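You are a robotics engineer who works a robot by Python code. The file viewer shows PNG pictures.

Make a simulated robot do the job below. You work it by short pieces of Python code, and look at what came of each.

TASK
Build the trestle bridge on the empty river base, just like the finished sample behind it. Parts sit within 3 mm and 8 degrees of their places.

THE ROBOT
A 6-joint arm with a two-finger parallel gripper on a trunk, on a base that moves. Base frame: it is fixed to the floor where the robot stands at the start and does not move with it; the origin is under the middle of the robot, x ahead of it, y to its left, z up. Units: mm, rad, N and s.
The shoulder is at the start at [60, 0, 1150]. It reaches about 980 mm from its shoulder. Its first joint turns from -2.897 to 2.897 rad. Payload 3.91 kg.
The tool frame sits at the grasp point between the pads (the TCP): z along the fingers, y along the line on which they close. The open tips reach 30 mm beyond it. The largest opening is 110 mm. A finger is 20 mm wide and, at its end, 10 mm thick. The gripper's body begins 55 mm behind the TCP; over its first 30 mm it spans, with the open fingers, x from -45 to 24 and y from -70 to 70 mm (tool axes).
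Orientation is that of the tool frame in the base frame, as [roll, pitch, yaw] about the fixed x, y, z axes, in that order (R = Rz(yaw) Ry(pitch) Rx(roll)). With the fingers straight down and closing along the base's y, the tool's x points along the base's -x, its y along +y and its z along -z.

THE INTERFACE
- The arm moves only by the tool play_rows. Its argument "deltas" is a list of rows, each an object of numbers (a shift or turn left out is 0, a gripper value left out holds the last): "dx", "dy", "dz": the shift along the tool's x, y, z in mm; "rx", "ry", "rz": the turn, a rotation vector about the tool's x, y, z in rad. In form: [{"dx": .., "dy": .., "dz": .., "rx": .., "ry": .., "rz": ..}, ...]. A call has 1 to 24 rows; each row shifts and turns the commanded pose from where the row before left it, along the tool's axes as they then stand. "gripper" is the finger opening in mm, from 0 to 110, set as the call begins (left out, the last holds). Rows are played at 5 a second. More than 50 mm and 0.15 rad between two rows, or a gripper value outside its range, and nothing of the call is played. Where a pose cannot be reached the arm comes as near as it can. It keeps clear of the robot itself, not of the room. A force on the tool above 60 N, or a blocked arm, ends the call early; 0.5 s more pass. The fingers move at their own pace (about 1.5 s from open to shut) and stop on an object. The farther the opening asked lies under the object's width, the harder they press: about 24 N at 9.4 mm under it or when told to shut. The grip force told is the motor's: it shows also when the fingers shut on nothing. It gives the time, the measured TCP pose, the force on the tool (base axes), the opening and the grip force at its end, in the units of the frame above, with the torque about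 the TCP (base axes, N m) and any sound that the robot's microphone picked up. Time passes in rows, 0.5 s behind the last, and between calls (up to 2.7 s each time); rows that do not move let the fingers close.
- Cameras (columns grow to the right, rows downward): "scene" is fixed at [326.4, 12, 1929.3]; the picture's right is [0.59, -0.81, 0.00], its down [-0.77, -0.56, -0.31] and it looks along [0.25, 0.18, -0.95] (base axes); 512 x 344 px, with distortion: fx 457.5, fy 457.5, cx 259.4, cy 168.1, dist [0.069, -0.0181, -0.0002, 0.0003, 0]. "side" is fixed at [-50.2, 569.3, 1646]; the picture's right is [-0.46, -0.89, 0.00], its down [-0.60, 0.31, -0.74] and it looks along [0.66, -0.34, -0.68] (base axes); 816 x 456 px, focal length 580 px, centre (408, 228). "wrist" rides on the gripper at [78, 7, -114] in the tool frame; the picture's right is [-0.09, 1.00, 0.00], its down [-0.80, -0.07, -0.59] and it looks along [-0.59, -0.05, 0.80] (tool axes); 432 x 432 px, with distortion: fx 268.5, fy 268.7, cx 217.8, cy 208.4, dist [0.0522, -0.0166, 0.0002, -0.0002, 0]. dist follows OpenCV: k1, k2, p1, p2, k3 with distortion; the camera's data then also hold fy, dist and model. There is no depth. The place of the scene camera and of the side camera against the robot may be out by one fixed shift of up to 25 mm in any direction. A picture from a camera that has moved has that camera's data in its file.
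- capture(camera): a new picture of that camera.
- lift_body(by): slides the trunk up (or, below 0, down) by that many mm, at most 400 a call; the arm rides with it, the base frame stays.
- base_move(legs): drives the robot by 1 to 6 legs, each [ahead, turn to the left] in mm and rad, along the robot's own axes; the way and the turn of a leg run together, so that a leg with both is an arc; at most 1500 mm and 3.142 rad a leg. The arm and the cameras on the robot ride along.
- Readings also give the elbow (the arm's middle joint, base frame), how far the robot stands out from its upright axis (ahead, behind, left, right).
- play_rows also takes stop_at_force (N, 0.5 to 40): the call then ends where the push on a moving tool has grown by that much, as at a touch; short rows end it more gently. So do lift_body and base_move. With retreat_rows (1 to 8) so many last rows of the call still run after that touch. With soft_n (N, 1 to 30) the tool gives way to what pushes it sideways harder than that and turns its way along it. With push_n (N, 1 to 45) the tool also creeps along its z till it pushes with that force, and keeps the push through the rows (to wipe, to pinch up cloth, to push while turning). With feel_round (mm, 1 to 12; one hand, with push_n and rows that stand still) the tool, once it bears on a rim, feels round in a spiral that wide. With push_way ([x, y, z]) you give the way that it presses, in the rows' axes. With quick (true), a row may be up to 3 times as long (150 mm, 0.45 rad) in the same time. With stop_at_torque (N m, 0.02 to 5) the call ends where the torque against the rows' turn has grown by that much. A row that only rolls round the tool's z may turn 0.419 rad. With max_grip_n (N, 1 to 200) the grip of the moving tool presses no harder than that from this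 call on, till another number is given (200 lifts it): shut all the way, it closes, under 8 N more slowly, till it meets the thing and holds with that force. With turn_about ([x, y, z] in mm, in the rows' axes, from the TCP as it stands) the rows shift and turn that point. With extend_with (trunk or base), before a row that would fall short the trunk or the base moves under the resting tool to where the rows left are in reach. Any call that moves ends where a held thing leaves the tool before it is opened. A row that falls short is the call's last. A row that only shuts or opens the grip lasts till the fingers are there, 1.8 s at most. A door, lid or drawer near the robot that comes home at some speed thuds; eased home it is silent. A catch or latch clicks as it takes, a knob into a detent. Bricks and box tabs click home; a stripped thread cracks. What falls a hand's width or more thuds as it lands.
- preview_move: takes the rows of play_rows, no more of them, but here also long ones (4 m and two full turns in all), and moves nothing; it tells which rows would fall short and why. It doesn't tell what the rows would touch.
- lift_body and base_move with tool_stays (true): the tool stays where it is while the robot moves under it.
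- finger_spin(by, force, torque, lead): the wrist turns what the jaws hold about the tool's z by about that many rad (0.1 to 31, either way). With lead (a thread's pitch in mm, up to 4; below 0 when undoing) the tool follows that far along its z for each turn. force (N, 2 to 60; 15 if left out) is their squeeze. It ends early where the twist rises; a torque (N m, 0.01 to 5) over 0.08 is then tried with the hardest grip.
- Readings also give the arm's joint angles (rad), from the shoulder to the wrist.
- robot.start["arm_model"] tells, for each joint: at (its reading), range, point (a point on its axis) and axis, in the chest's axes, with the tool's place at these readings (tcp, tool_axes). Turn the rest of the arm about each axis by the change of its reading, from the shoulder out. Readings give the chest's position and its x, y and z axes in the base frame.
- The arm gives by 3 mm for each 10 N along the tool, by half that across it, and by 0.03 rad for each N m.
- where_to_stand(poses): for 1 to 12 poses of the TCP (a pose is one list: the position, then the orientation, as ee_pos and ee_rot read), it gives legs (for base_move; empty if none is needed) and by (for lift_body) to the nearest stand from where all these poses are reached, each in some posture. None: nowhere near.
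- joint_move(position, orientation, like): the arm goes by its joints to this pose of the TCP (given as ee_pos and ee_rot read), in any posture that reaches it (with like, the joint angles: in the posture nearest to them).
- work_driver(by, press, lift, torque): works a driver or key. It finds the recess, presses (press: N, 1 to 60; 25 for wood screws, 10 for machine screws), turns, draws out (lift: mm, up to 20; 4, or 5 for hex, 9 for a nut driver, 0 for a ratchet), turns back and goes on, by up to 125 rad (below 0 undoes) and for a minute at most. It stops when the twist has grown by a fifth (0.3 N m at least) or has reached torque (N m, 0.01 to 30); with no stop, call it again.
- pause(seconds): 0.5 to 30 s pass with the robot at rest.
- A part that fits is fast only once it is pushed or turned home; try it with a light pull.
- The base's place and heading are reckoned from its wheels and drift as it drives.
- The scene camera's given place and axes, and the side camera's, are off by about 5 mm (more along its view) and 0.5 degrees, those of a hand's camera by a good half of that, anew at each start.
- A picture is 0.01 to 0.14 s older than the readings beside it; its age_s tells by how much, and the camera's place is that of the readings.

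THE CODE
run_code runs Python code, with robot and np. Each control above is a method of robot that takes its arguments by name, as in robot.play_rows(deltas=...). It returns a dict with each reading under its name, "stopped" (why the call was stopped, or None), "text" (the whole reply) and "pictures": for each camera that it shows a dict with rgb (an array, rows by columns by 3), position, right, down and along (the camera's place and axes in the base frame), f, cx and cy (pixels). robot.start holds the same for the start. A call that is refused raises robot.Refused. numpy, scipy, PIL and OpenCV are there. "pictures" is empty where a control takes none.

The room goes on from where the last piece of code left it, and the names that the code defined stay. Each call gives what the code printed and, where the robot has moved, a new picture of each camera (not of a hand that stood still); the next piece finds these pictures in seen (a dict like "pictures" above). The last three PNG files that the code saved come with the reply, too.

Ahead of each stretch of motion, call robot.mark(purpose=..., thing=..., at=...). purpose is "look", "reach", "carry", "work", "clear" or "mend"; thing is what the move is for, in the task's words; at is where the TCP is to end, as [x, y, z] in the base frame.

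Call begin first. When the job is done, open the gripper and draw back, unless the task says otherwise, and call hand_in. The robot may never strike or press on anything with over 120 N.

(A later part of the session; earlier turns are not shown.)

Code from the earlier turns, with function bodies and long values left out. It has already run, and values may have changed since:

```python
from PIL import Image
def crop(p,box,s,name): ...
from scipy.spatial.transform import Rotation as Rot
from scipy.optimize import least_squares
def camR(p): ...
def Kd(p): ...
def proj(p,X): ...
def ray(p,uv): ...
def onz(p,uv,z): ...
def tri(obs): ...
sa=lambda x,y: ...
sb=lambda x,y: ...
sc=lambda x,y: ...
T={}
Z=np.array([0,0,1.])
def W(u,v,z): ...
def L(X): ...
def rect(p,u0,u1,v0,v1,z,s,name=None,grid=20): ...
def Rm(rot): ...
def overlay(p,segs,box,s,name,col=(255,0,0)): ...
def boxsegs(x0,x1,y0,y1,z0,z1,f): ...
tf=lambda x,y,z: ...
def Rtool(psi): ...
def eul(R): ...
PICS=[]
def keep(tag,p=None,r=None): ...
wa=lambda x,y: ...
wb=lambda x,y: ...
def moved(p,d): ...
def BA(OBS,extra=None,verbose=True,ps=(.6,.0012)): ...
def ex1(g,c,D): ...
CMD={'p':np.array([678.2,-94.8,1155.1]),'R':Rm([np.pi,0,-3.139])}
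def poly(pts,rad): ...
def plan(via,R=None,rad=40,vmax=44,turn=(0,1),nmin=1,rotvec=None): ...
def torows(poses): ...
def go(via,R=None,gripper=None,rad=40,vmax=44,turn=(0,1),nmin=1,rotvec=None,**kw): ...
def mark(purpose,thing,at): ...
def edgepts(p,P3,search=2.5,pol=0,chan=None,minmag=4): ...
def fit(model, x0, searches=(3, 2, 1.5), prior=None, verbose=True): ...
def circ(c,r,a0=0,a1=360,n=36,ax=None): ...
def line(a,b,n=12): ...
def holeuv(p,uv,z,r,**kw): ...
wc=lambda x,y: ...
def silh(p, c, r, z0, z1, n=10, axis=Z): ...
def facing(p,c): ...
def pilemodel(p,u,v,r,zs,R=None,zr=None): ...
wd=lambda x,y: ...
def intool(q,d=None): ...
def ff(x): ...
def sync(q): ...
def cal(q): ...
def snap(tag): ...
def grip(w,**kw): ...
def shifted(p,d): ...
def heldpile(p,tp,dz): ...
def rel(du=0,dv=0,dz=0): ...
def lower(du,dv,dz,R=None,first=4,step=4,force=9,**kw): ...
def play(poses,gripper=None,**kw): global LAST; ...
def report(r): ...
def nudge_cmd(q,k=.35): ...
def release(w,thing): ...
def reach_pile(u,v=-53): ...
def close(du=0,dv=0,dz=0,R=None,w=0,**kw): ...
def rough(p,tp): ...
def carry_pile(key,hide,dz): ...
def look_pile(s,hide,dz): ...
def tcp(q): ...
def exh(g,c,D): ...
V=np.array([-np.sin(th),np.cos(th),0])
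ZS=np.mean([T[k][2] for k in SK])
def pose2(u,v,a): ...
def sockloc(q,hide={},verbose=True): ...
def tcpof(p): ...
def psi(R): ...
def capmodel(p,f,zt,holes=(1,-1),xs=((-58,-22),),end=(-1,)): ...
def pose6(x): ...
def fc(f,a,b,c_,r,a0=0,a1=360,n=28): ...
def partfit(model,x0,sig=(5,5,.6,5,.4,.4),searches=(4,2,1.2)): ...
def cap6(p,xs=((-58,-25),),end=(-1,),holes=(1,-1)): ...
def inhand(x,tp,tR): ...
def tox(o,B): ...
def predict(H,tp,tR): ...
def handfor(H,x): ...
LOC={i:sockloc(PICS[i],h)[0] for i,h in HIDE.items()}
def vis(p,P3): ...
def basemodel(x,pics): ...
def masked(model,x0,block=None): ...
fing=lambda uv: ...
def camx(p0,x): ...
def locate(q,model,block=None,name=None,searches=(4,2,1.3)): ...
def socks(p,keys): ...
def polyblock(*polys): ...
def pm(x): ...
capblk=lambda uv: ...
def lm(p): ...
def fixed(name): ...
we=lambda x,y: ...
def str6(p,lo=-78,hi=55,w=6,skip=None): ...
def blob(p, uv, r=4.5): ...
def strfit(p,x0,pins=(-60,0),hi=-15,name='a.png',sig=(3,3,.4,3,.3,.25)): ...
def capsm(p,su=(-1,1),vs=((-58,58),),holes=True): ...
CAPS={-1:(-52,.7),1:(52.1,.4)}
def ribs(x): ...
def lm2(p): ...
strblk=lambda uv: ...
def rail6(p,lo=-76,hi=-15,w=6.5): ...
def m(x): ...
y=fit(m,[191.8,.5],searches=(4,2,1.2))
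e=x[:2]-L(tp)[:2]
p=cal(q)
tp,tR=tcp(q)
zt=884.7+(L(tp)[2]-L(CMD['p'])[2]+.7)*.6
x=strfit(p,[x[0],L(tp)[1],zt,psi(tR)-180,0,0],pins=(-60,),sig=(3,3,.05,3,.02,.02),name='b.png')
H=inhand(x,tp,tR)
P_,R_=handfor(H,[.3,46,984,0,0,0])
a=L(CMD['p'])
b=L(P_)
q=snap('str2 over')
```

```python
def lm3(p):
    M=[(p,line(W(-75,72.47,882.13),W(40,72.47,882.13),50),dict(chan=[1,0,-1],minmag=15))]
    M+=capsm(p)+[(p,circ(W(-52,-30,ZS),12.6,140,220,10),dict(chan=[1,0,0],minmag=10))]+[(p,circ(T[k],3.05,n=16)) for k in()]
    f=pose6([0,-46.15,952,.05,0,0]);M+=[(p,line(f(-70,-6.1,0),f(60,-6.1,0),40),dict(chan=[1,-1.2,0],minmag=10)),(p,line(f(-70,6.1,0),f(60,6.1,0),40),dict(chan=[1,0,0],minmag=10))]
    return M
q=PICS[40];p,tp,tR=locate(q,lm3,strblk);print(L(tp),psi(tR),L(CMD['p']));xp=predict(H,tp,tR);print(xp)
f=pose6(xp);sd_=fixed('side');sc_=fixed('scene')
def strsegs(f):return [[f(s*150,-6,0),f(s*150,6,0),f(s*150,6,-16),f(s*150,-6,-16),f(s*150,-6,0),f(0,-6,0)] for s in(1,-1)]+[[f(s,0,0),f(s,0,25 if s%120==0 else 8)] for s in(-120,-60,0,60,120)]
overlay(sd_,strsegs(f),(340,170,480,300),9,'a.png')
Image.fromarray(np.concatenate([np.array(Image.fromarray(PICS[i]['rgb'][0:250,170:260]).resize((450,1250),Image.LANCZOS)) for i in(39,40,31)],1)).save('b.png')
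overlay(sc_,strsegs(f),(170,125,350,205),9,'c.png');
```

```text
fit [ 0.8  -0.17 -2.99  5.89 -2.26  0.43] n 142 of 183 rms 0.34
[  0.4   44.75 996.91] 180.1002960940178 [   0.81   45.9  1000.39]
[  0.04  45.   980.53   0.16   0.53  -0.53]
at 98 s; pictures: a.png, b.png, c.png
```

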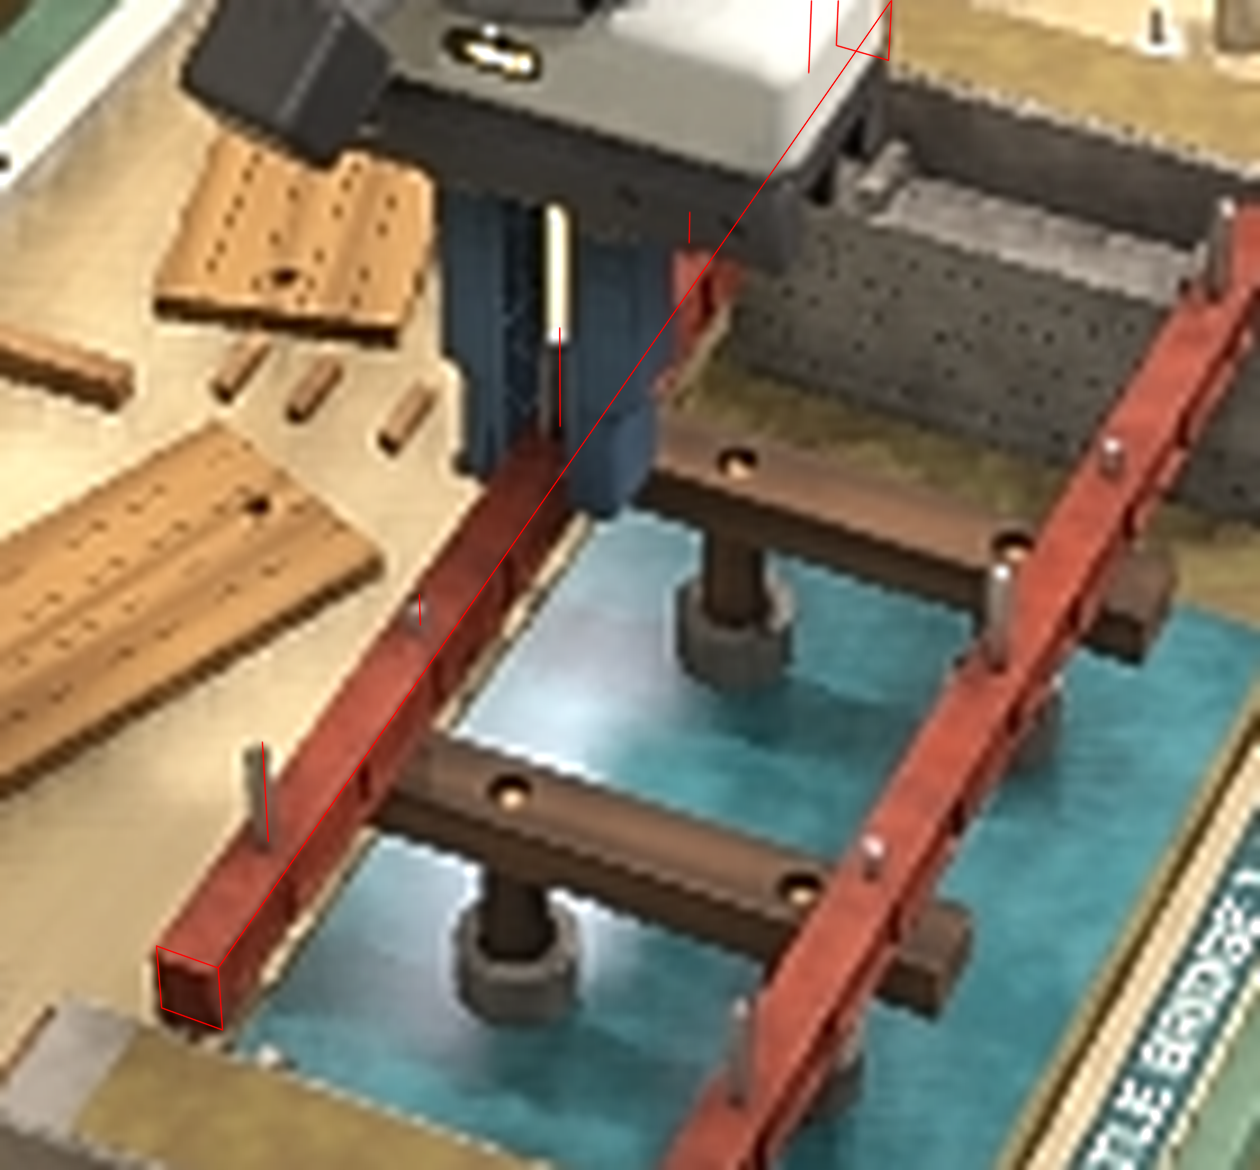

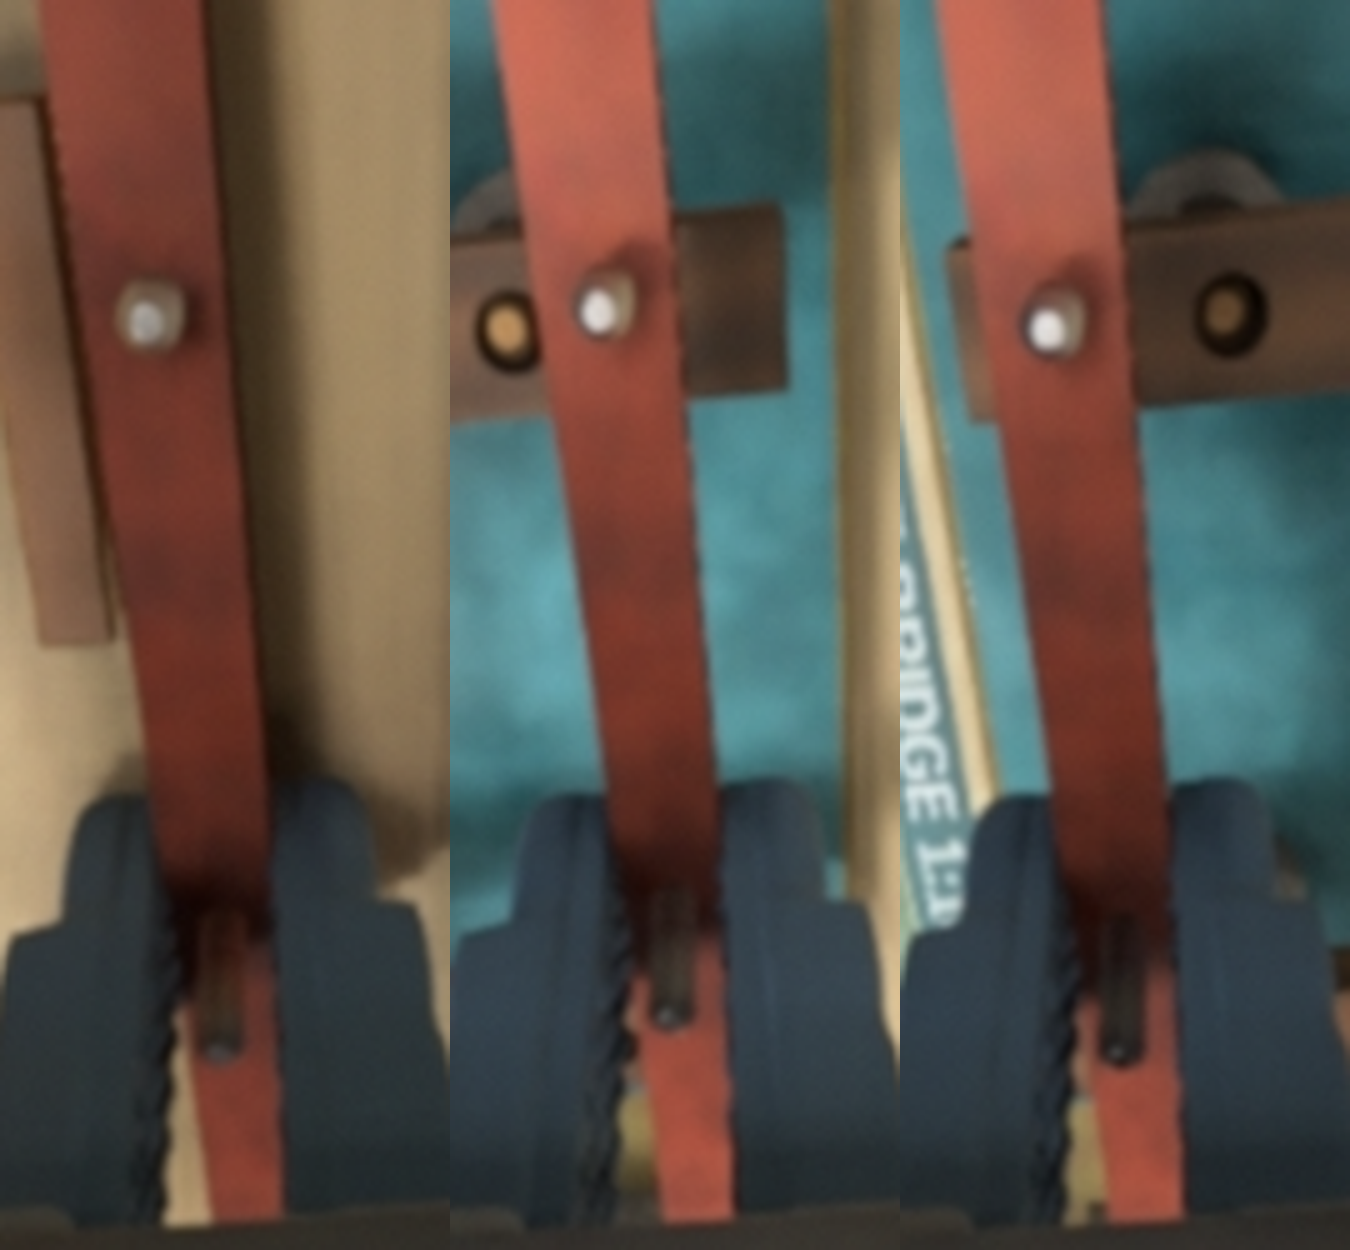

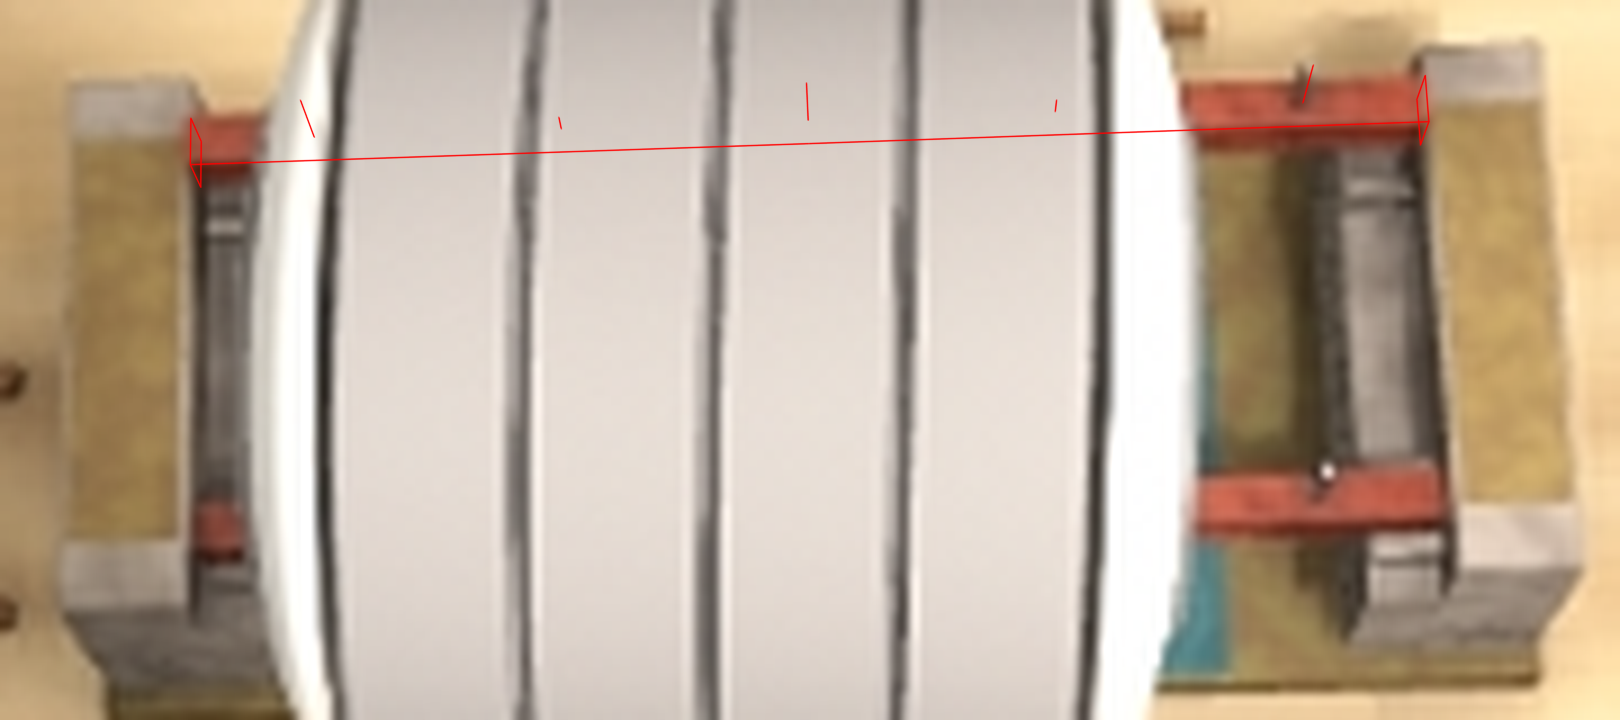

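```python
def lm3(p):
    M=[(p,line(W(-75,72.47,882.13),W(40,72.47,882.13),50),dict(chan=[1,0,-1],minmag=15))]
    M+=[(p,circ(W(CAPS[s][0],CAPS[s][1]+30*b,935.8),4.25,n=20),dict(pol=1)) for s in(1,-1) for b in(1,-1)]+[(p,circ(W(-52,-30,ZS),12.6,140,220,10),dict(chan=[1,0,0],minmag=10))]
    M+=[(p,line(W(CAPS[-1][0]+8.95,-35,935.8),W(CAPS[-1][0]+8.95,58,935.8),24)),(p,line(W(CAPS[-1][0]-7,CAPS[-1][1]+61.8,935.8),W(CAPS[-1][0]+7,CAPS[-1][1]+61.8,935.8),8))]
    return M
p,tp,tR=locate(q,lm3,strblk);print(L(tp),psi(tR),L(CMD['p']))
overlay(p,p['segs']+strsegs(pose6([0,-46.15,952,.05,0,0])),(0,0,300,250),5,'a.png')
wf=lambda x,y:(x/3.5-.5,y/3.5-.5)
for nm,uv,z in(('s-',blob(p,wf(63,251),3.5),960.2),('l',blob(p,wf(203,671),3),977),('s+',blob(p,wf(362,857),2.5),960.2)):print(nm,uv,[L(onz(p,uv,z+d)[0]) for d in(-1,0,1)])
for i,lt in((39,(170+221/5-.5,1048/5-.5)),(40,(170+(672-450)/5-.5,1015/5-.5)),(31,(170+(1122-900)/5-.5,1052/5-.5))):
    pp=cal(PICS[i]);t_,R_=tcp(PICS[i]);s=blob(pp,(199,64));o=R_.T@(pp['position']-t_);a=ray(pp,s)[0]@R_;b=ray(pp,lt)[0]@R_
    def r_(x):return [(o+a*(x[1]-8.2-o[2])/a[2])[0]-x[0]-60,(o+b*(x[1]-24.3-o[2])/b[2])[0]-x[0]]
    print(i,s,least_squares(r_,[0,16]).x)
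```

```text
fit [-0.21  0.7   3.9  -0.25 -0.74  0.44] n 92 of 130 rms 0.3
[  -0.78   44.93 1003.73] 180.10255801964422 [   0.81   45.9  1000.39]
s- [17.2  71.48] [array([-59.19, -51.62, 959.2 ]), array([-59.32, -50.95, 960.2 ]), array([-59.45, -50.28, 961.2 ])]
l [ 57.3  191.78] [array([  3.89, -51.88, 976.  ]), array([  3.3 , -51.13, 977.  ]), array([  2.7 , -50.37, 978.  ])]
s+ [102.77 244.84] [array([ 66.02, -51.28, 959.2 ]), array([ 65.09, -50.61, 960.2 ]), array([ 64.16, -49.94, 961.2 ])]
39 [198.49  63.64] [ 0.53 16.24]
40 [199.09  61.95] [ 0.26 22.15]
31 [199.    65.44] [-0.14 16.48]
at 98 s; pictures: a.png
```

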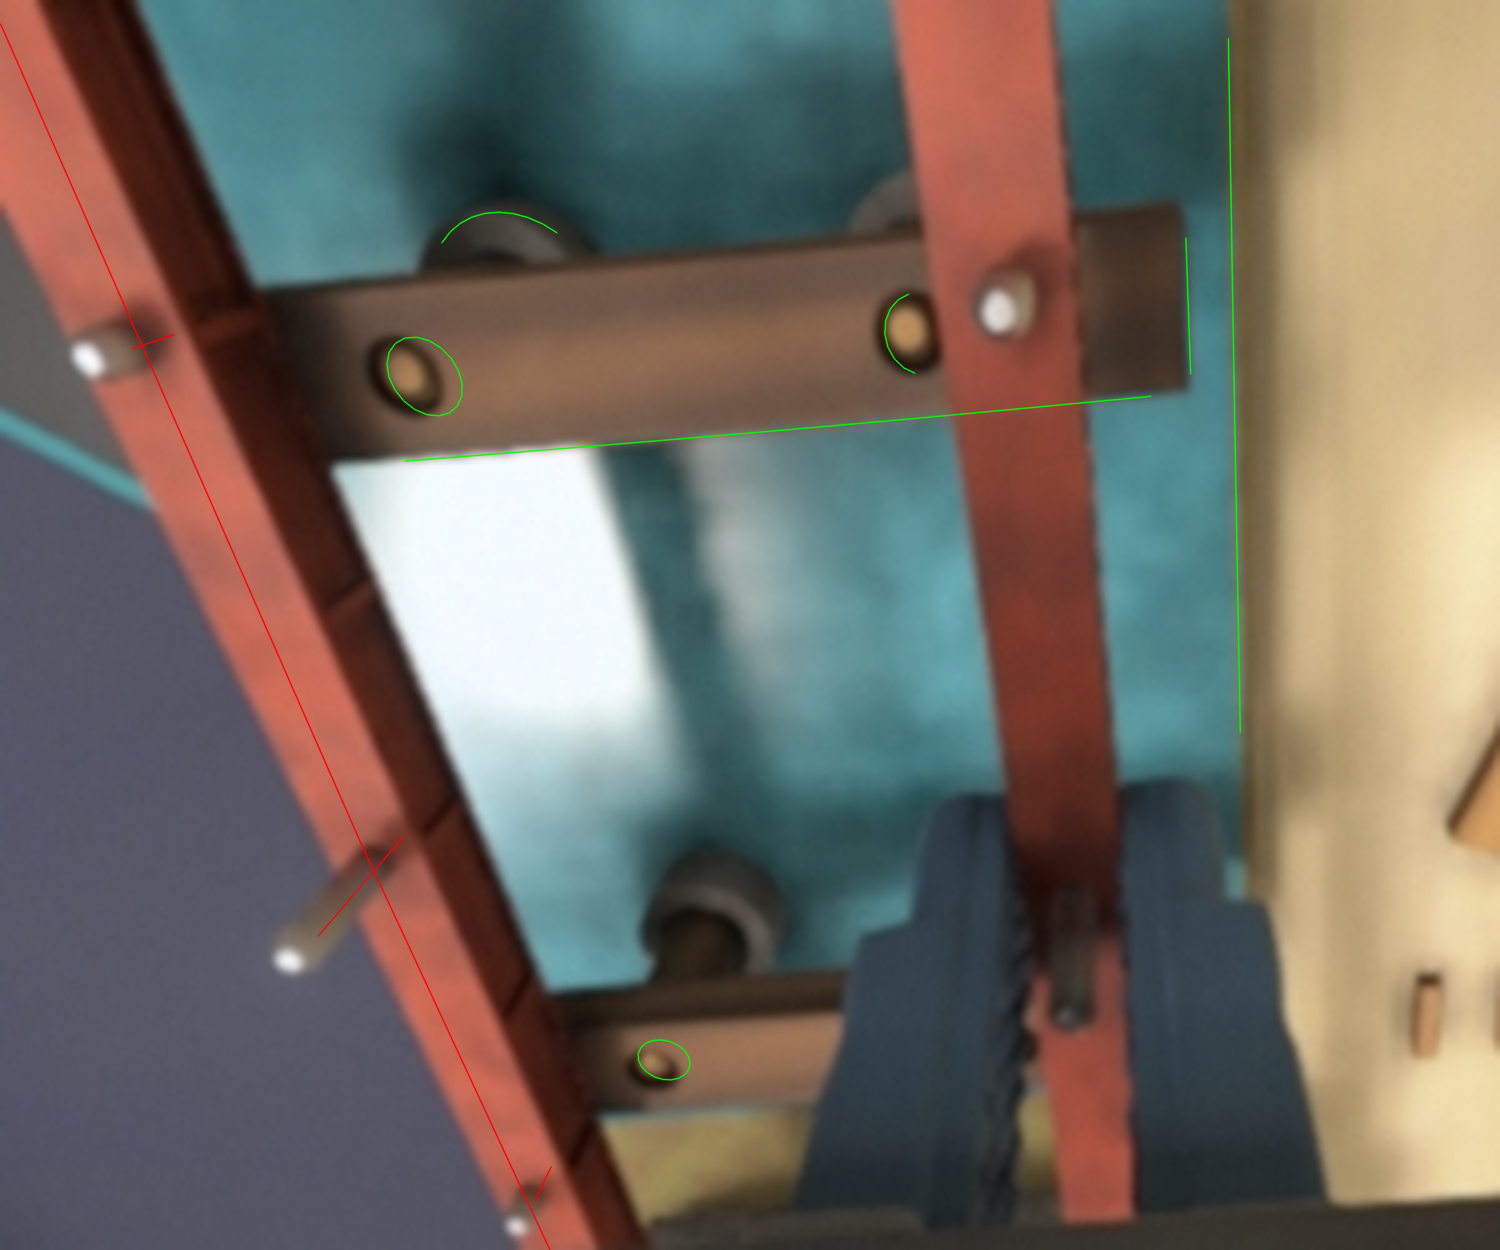

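```python
def lm3(p):
    M=[(p,line(W(-75,72.47,882.13),W(40,72.47,882.13),50),dict(chan=[1,0,-1],minmag=15))]
    M+=[(p,circ(W(CAPS[s][0],CAPS[s][1]+30*b,935.8),4.25,n=20),dict(pol=-1)) for s in(1,-1) for b in(1,-1)]
    M+=[(p,line(W(CAPS[-1][0]+8.95,5,935.8),W(CAPS[-1][0]+8.95,58,935.8),14)),(p,line(W(CAPS[-1][0]-7,CAPS[-1][1]+61.8,935.8),W(CAPS[-1][0]+7,CAPS[-1][1]+61.8,935.8),8))]
    return M
p,tp,tR=locate(q,lm3,strblk,searches=(2.5,1.5,1.2));print(L(tp),psi(tR),L(CMD['p']))
overlay(p,p['segs']+strsegs(pose6([0,-46.15,952,.05,0,0])),(0,0,300,250),5,'a.png')
for nm,uv,z in(('s-',blob(p,wf(63,251),3.5),960.2),('l',blob(p,wf(203,671),3),977),('s+',blob(p,wf(362,857),2.5),960.2)):print(nm,uv,[L(onz(p,uv,z+d)[0]) for d in(-1,0,1)])
H=(np.array([.3,.14,21.8]),H[1]);xp=predict(H,tp,tR);print(xp)
x=strfit(p,xp,pins=(-60,),sig=(3,3,.05,3,.02,.02),name='b.png')
overlay(sd_,strsegs(pose6(x)),(340,170,480,300),9,'c.png');
```

```text
fit [ 0.3   1.25 -0.19 -1.25 -2.25  0.69] n 115 of 110 rms 0.17
[ -0.09  45.39 999.77] 180.11754384388152 [   0.81   45.9  1000.39]
s- [17.2  71.48] [array([-58.92, -48.56, 959.2 ]), array([-59.05, -47.89, 960.2 ]), array([-59.18, -47.22, 961.2 ])]
l [ 57.3  191.78] [array([  2.34, -48.53, 976.  ]), array([  1.74, -47.78, 977.  ]), array([  1.15, -47.02, 978.  ])]
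s+ [102.77 244.84] [array([ 63.3 , -48.33, 959.2 ]), array([ 62.36, -47.66, 960.2 ]), array([ 61.43, -46.98, 961.2 ])]
[ -0.24  45.53 977.97   0.17   0.12  -0.52]
fit [ -0.74  45.48 977.99   0.29   0.12  -0.52] n 86 of 80 rms 0.34
pin -60 [199.09  61.95] [ 0.53 -0.28 -0.  ]
stringer [ -0.22  45.48 977.99   0.29   0.12  -0.52]
at 98 s; pictures: a.png, b.png, c.png
```

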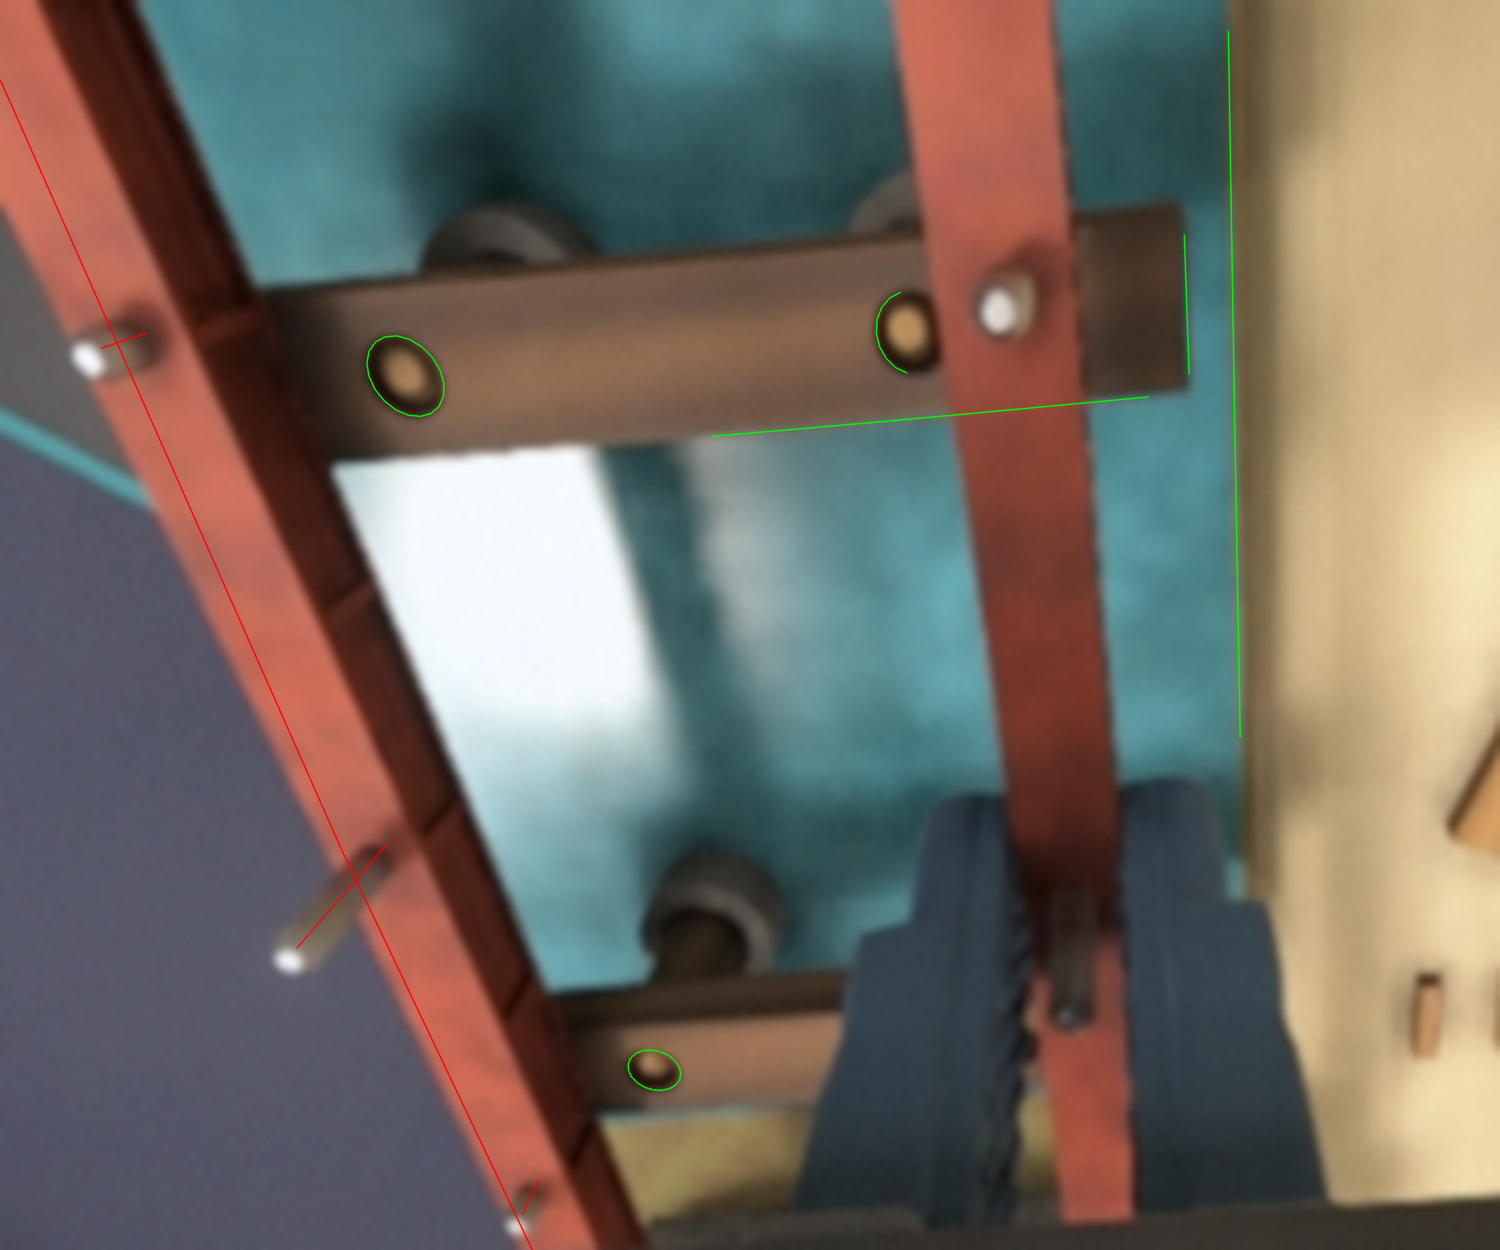

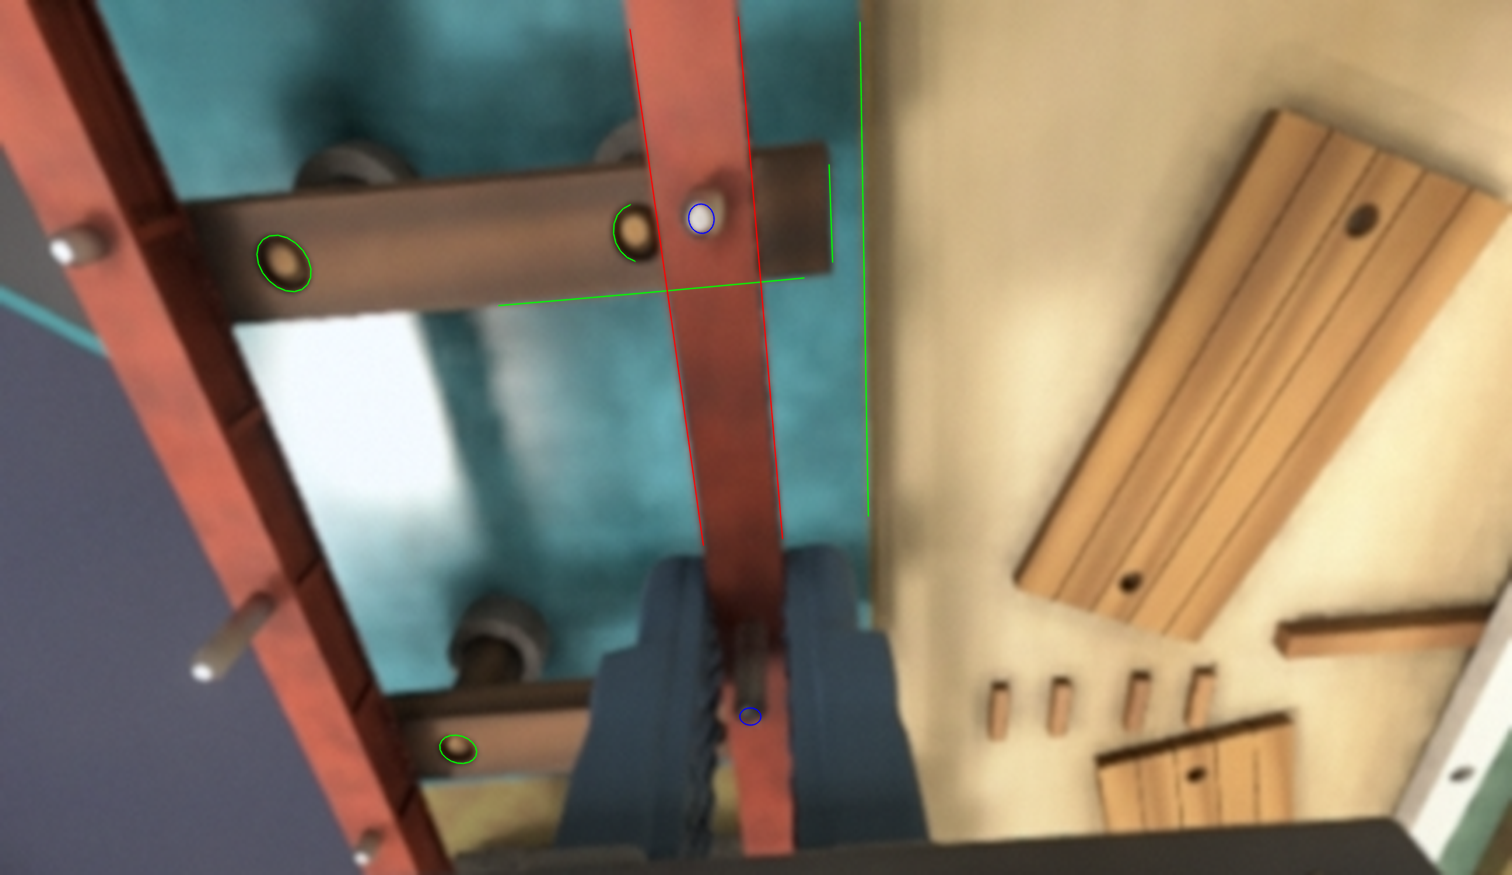

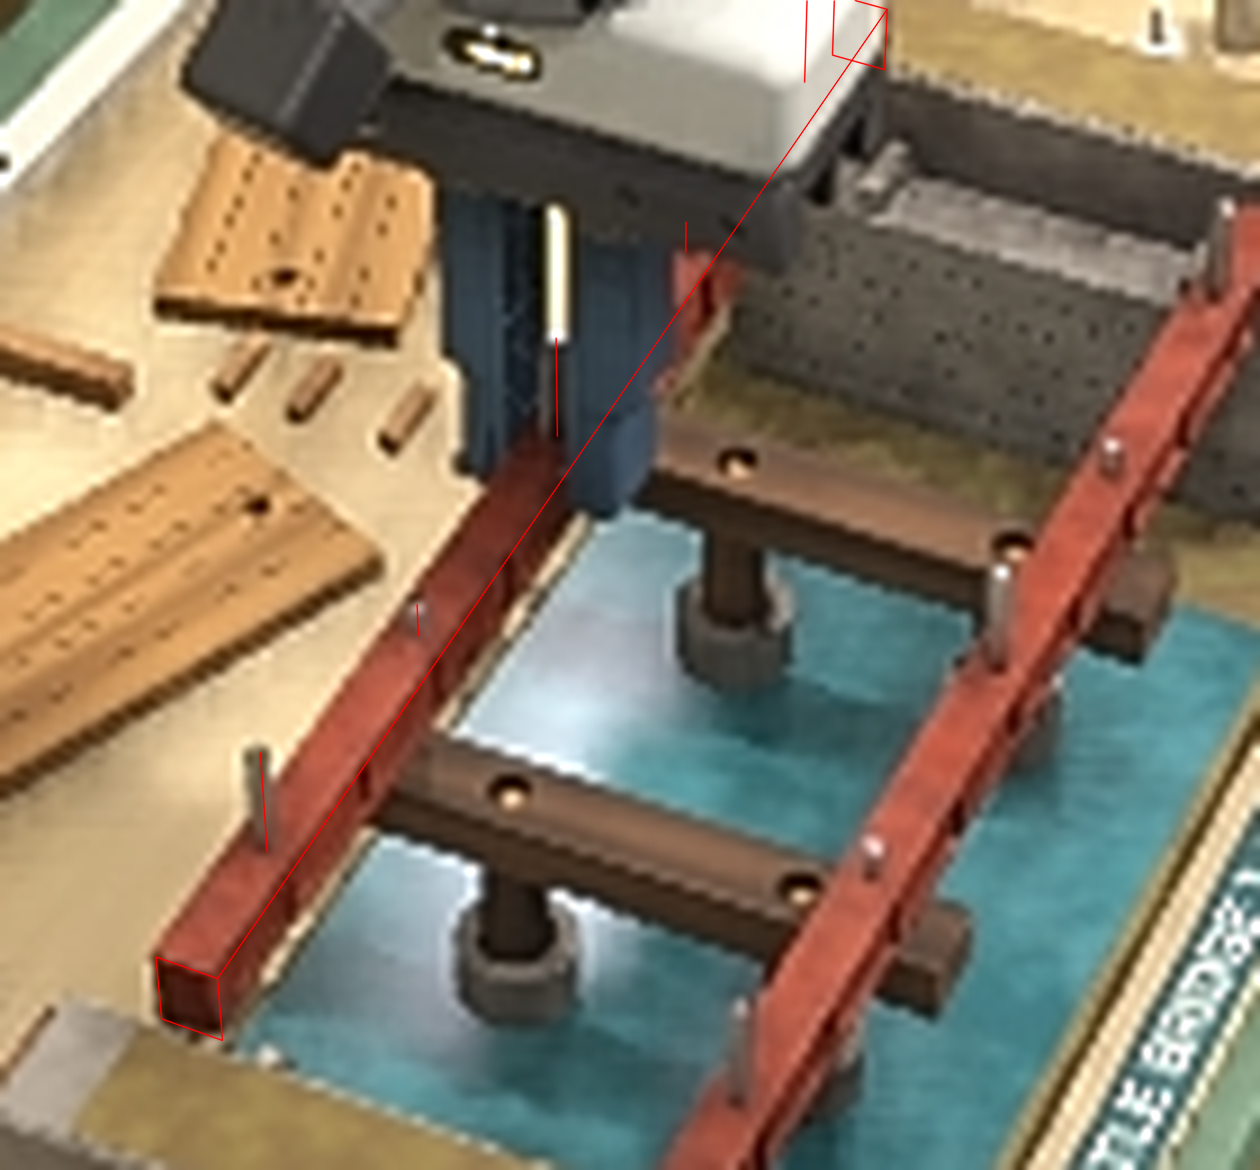

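```python
def m(x):
    f=pose6([0,x[0],x[1],x[2],0,0])
    return [(p,line(f(-72,-6,0),f(40,-6,0),40),dict(chan=[1,-1,0],minmag=10)),(p,line(f(-72,6,0),f(60,6,0),40),dict(chan=[1,0,0],minmag=10)),(p,line(f(-35,6,-x[3]),f(35,6,-x[3]),30),dict(chan=[0,1,0],minmag=10))]
x=fit(m,[-46.3,953.5,0,16],searches=(3,1.5),prior=lambda x:[(x[0]+46.2)*20]);print(x)
overlay(p,[k[1] for k in m(x)],(0,0,160,250),5,'a.png')
x=fit(m,[-46.3,953.5,0,16],searches=(3,1.5));print(x)
for i,pp in((35,cal(PICS[35])),):pass
overlay(sd_,strsegs(pose6([.4,-46.15,952,.05,0,0])),(400,180,500,320),9,'b.png')
# stringer on the board, seen from the side
pp=cal(PICS[37])
def m(x):
    f=pose6([-260,x[0],x[1],x[2],0,0])
    return [(pp,line(f(-62,-6,0),f(0,-6,0),40),dict(chan=[1,-1,0],minmag=10)),(pp,line(f(-62,6,0),f(0,6,0),40),dict(chan=[1,0,0],minmag=10)),(pp,line(f(-62,6,-x[3]),f(0,6,-x[3]),30),dict(chan=[0,1,0],minmag=4))]
x=fit(m,[191.9,884.7,.7,16],searches=(2,1.5));
```

```text
fit [-46.2  954.92   0.13  15.99] n 106 of 110 rms 0.21
[-46.2  954.92   0.13  15.99]
fit [-43.88 958.56   0.12  15.39] n 103 of 110 rms 0.14
[-43.88 958.56   0.12  15.39]
fit [191.92 884.88   0.66  15.87] n 90 of 110 rms 0.26
at 98 s; pictures: a.png, b.png
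```

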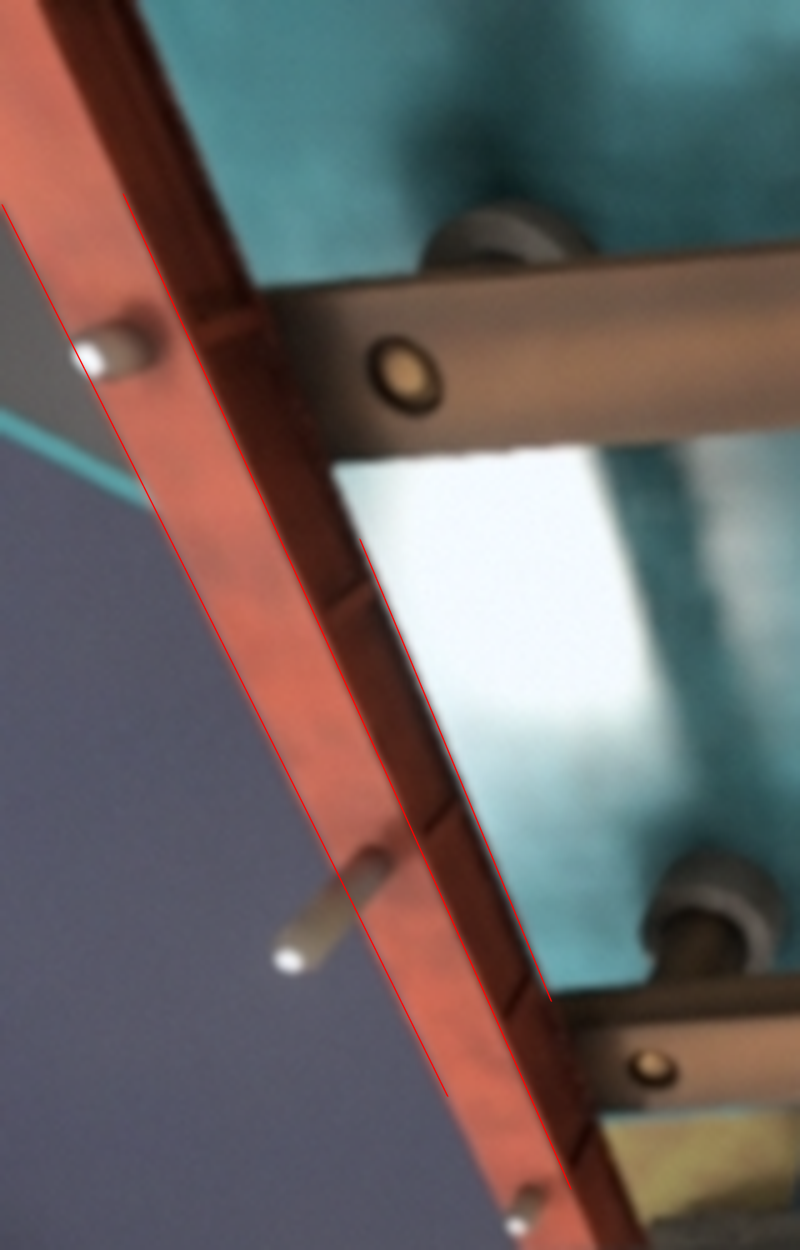

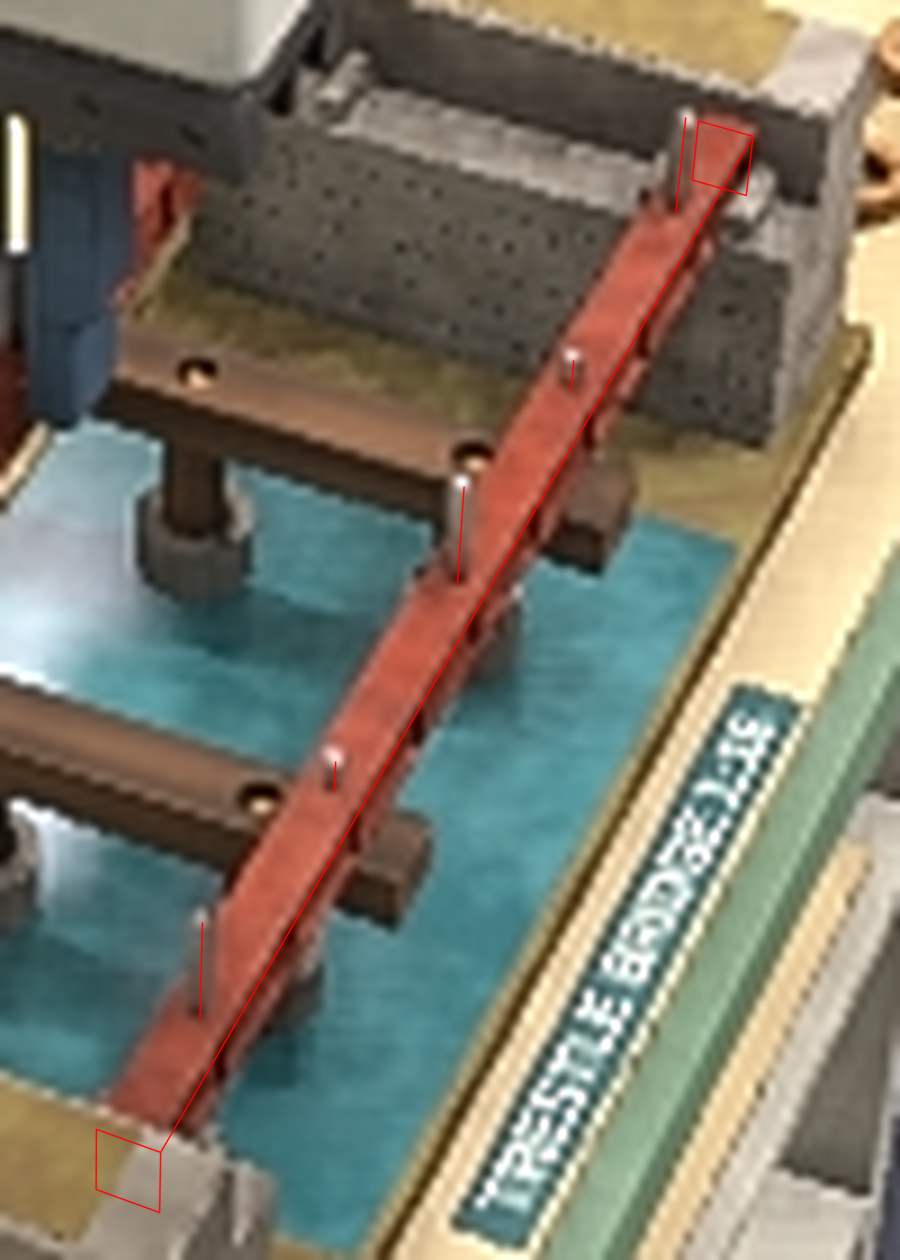

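```python
LOC[40]=p
LOC[34]=locate(PICS[34],lm2,lambda uv:strblk(uv)|((uv[:,1]>22)&(uv[:,1]<78)&(uv[:,0]>385))|((uv[:,1]>195)&(uv[:,0]>340)))[0]
X,e=tri([(LOC[34],(198.93,65.51)),(p,blob(p,wf(63,251),3.5))]);print('on bridge',L(X),e)
p37,p38=cal(PICS[37]),cal(PICS[38]);p30=cal(PICS[30]);p29=cal(PICS[29])
X,e=tri([(p37,blob(p37,wf(322,158),4)),(p38,blob(p38,(200,63)))]);print('on board',L(X),e)
X,e=tri([(p30,blob(p30,wf(391,19),4)),(p38,blob(p38,(200,63)))]);print('on board',L(X),e)
for nm,pp,us,ul in(('37',p37,blob(p37,wf(322,158),4),blob(p37,wf(453,707),3)),('30',p30,blob(p30,wf(391,19),4),blob(p30,wf(502,627),3)),('29',p29,blob(p29,we(262,40),4),blob(p29,we(379,756),3))):
    print(nm,[L(onz(pp,us,z)[0]) for z in(893,895)],[L(onz(pp,ul,z)[0]) for z in(909,911)])
overlay(sd_,strsegs(pose6([.4,-46.15,952,.05,0,0]))[2:]+[circ(W(CAPS[s][0],CAPS[s][1]+30*b,935.8),4.25) for s in(1,-1) for b in(1,-1)]+[[W(152.5,-68,960.7),W(152.5,68,960.7)],[W(134,-68,936),W(134,68,936)]],(400,180,500,290),12,'b.png');
```

```text
fit [ 2.14 -0.08 -0.15 -1.95 -0.47  0.5 ] n 132 of 134 rms 0.31
on bridge [-59.43 -46.28 962.58] [array([0.02, 0.19]), array([-0.06, -0.15])]
on board [-320.23  189.82  889.14] [array([-0.1 , -1.24]), array([-0.11,  1.14])]
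on board [-321.15  190.22  890.33] [array([-0.39,  1.23]), array([ 0.46, -1.02])]
37 [array([-320.1 ,  191.28,  893.  ]), array([-320.23,  192.09,  895.  ])] [array([-259.16,  191.59,  909.  ]), array([-260.49,  192.52,  911.  ])]
30 [array([-321.43,  191.29,  893.  ]), array([-321.39,  191.91,  895.  ])] [array([-260.96,  191.65,  909.  ]), array([-262.08,  192.36,  911.  ])]
29 [array([-320.27,  191.12,  893.  ]), array([-320.28,  191.62,  895.  ])] [array([-259.28,  191.46,  909.  ]), array([-260.18,  192.01,  911.  ])]
at 98 s; pictures: b.png
```

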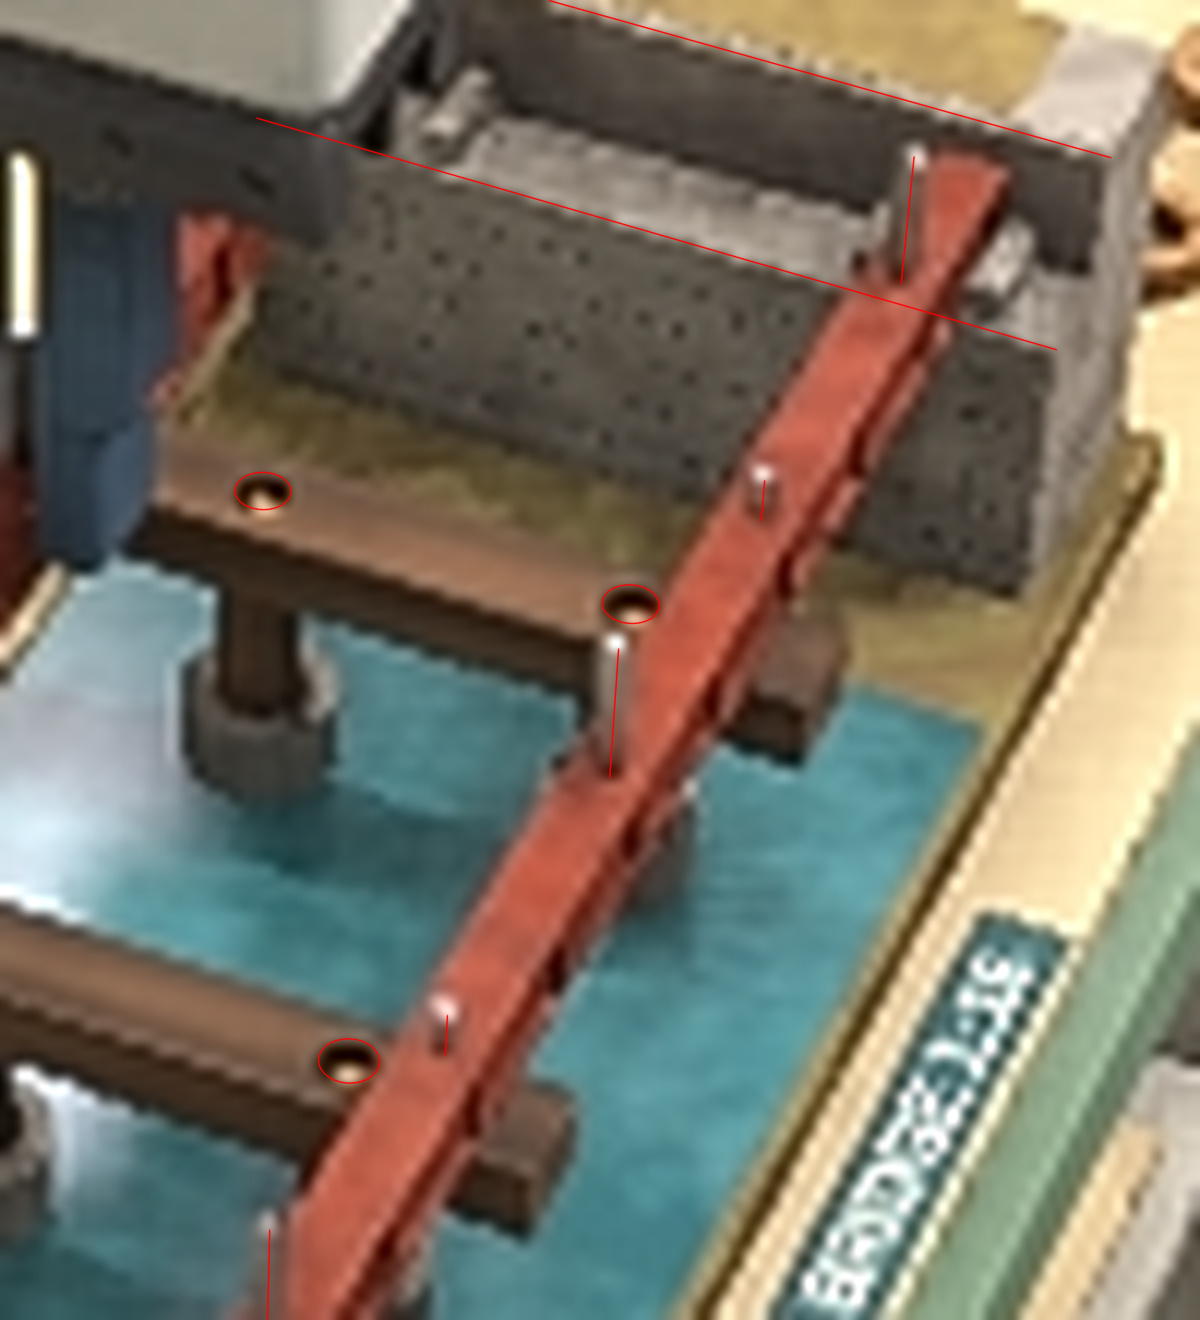

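```python
R_=Rot.from_rotvec((5*V-2.6*Z)*1e-3).as_matrix()@CMD['R']
lower(0,.1,29,R=R_,first=3,step=3.5,force=7)
q=snap('str2 on')
p,tp,tR=locate(q,lm3,strblk,searches=(2.5,1.5,1.2));print(L(tp),psi(tR),L(CMD['p']))
x=strfit(p,[.3,46,954,0,0,0],pins=(-60,),sig=(3,3,.05,3,.02,.02))
print(L(onz(p,blob(p,(199,62)),962.6)[0]))
```

```text
t 100.1 ee [  3.05  45.68 973.7 ] err [ 2.24 -0.32  2.31] mrad [ 1.6   0.49 -2.56] F [-0.24 -0.96  1.8 ] M [ 0.   -0.03  0.03] open 11.0 24.0 trunk 35.0 ["stopped in row 9: the force on the tool changed by as much as was asked; the commanded pose now lies on the row's line, as far along as the tool got"]
cmd now [  0.81  46.   974.7 ]
pic 41 str2 on tcp [  0.09  46.7  973.25] err [-0.72  0.7  -1.45] mrad [ 2.12  1.8  -3.59]
fit [ 0.49 -1.37 -1.44  2.94  0.32  1.65] n 63 of 109 rms 0.26
[  0.56  45.78 971.76] 179.6844239417968 [  0.81  46.   974.7 ]
fit [  0.3   46.32 953.97   0.04   0.    -0.  ] n 86 of 80 rms 0.35
pin -60 [199.01  61.68] [-0.71 -0.24  0.  ]
stringer [ -0.41  46.32 953.97   0.04   0.    -0.  ]
[-60.47  46.07 962.6 ]
at 100 s; pictures: scene, wrist, side, a.png
```

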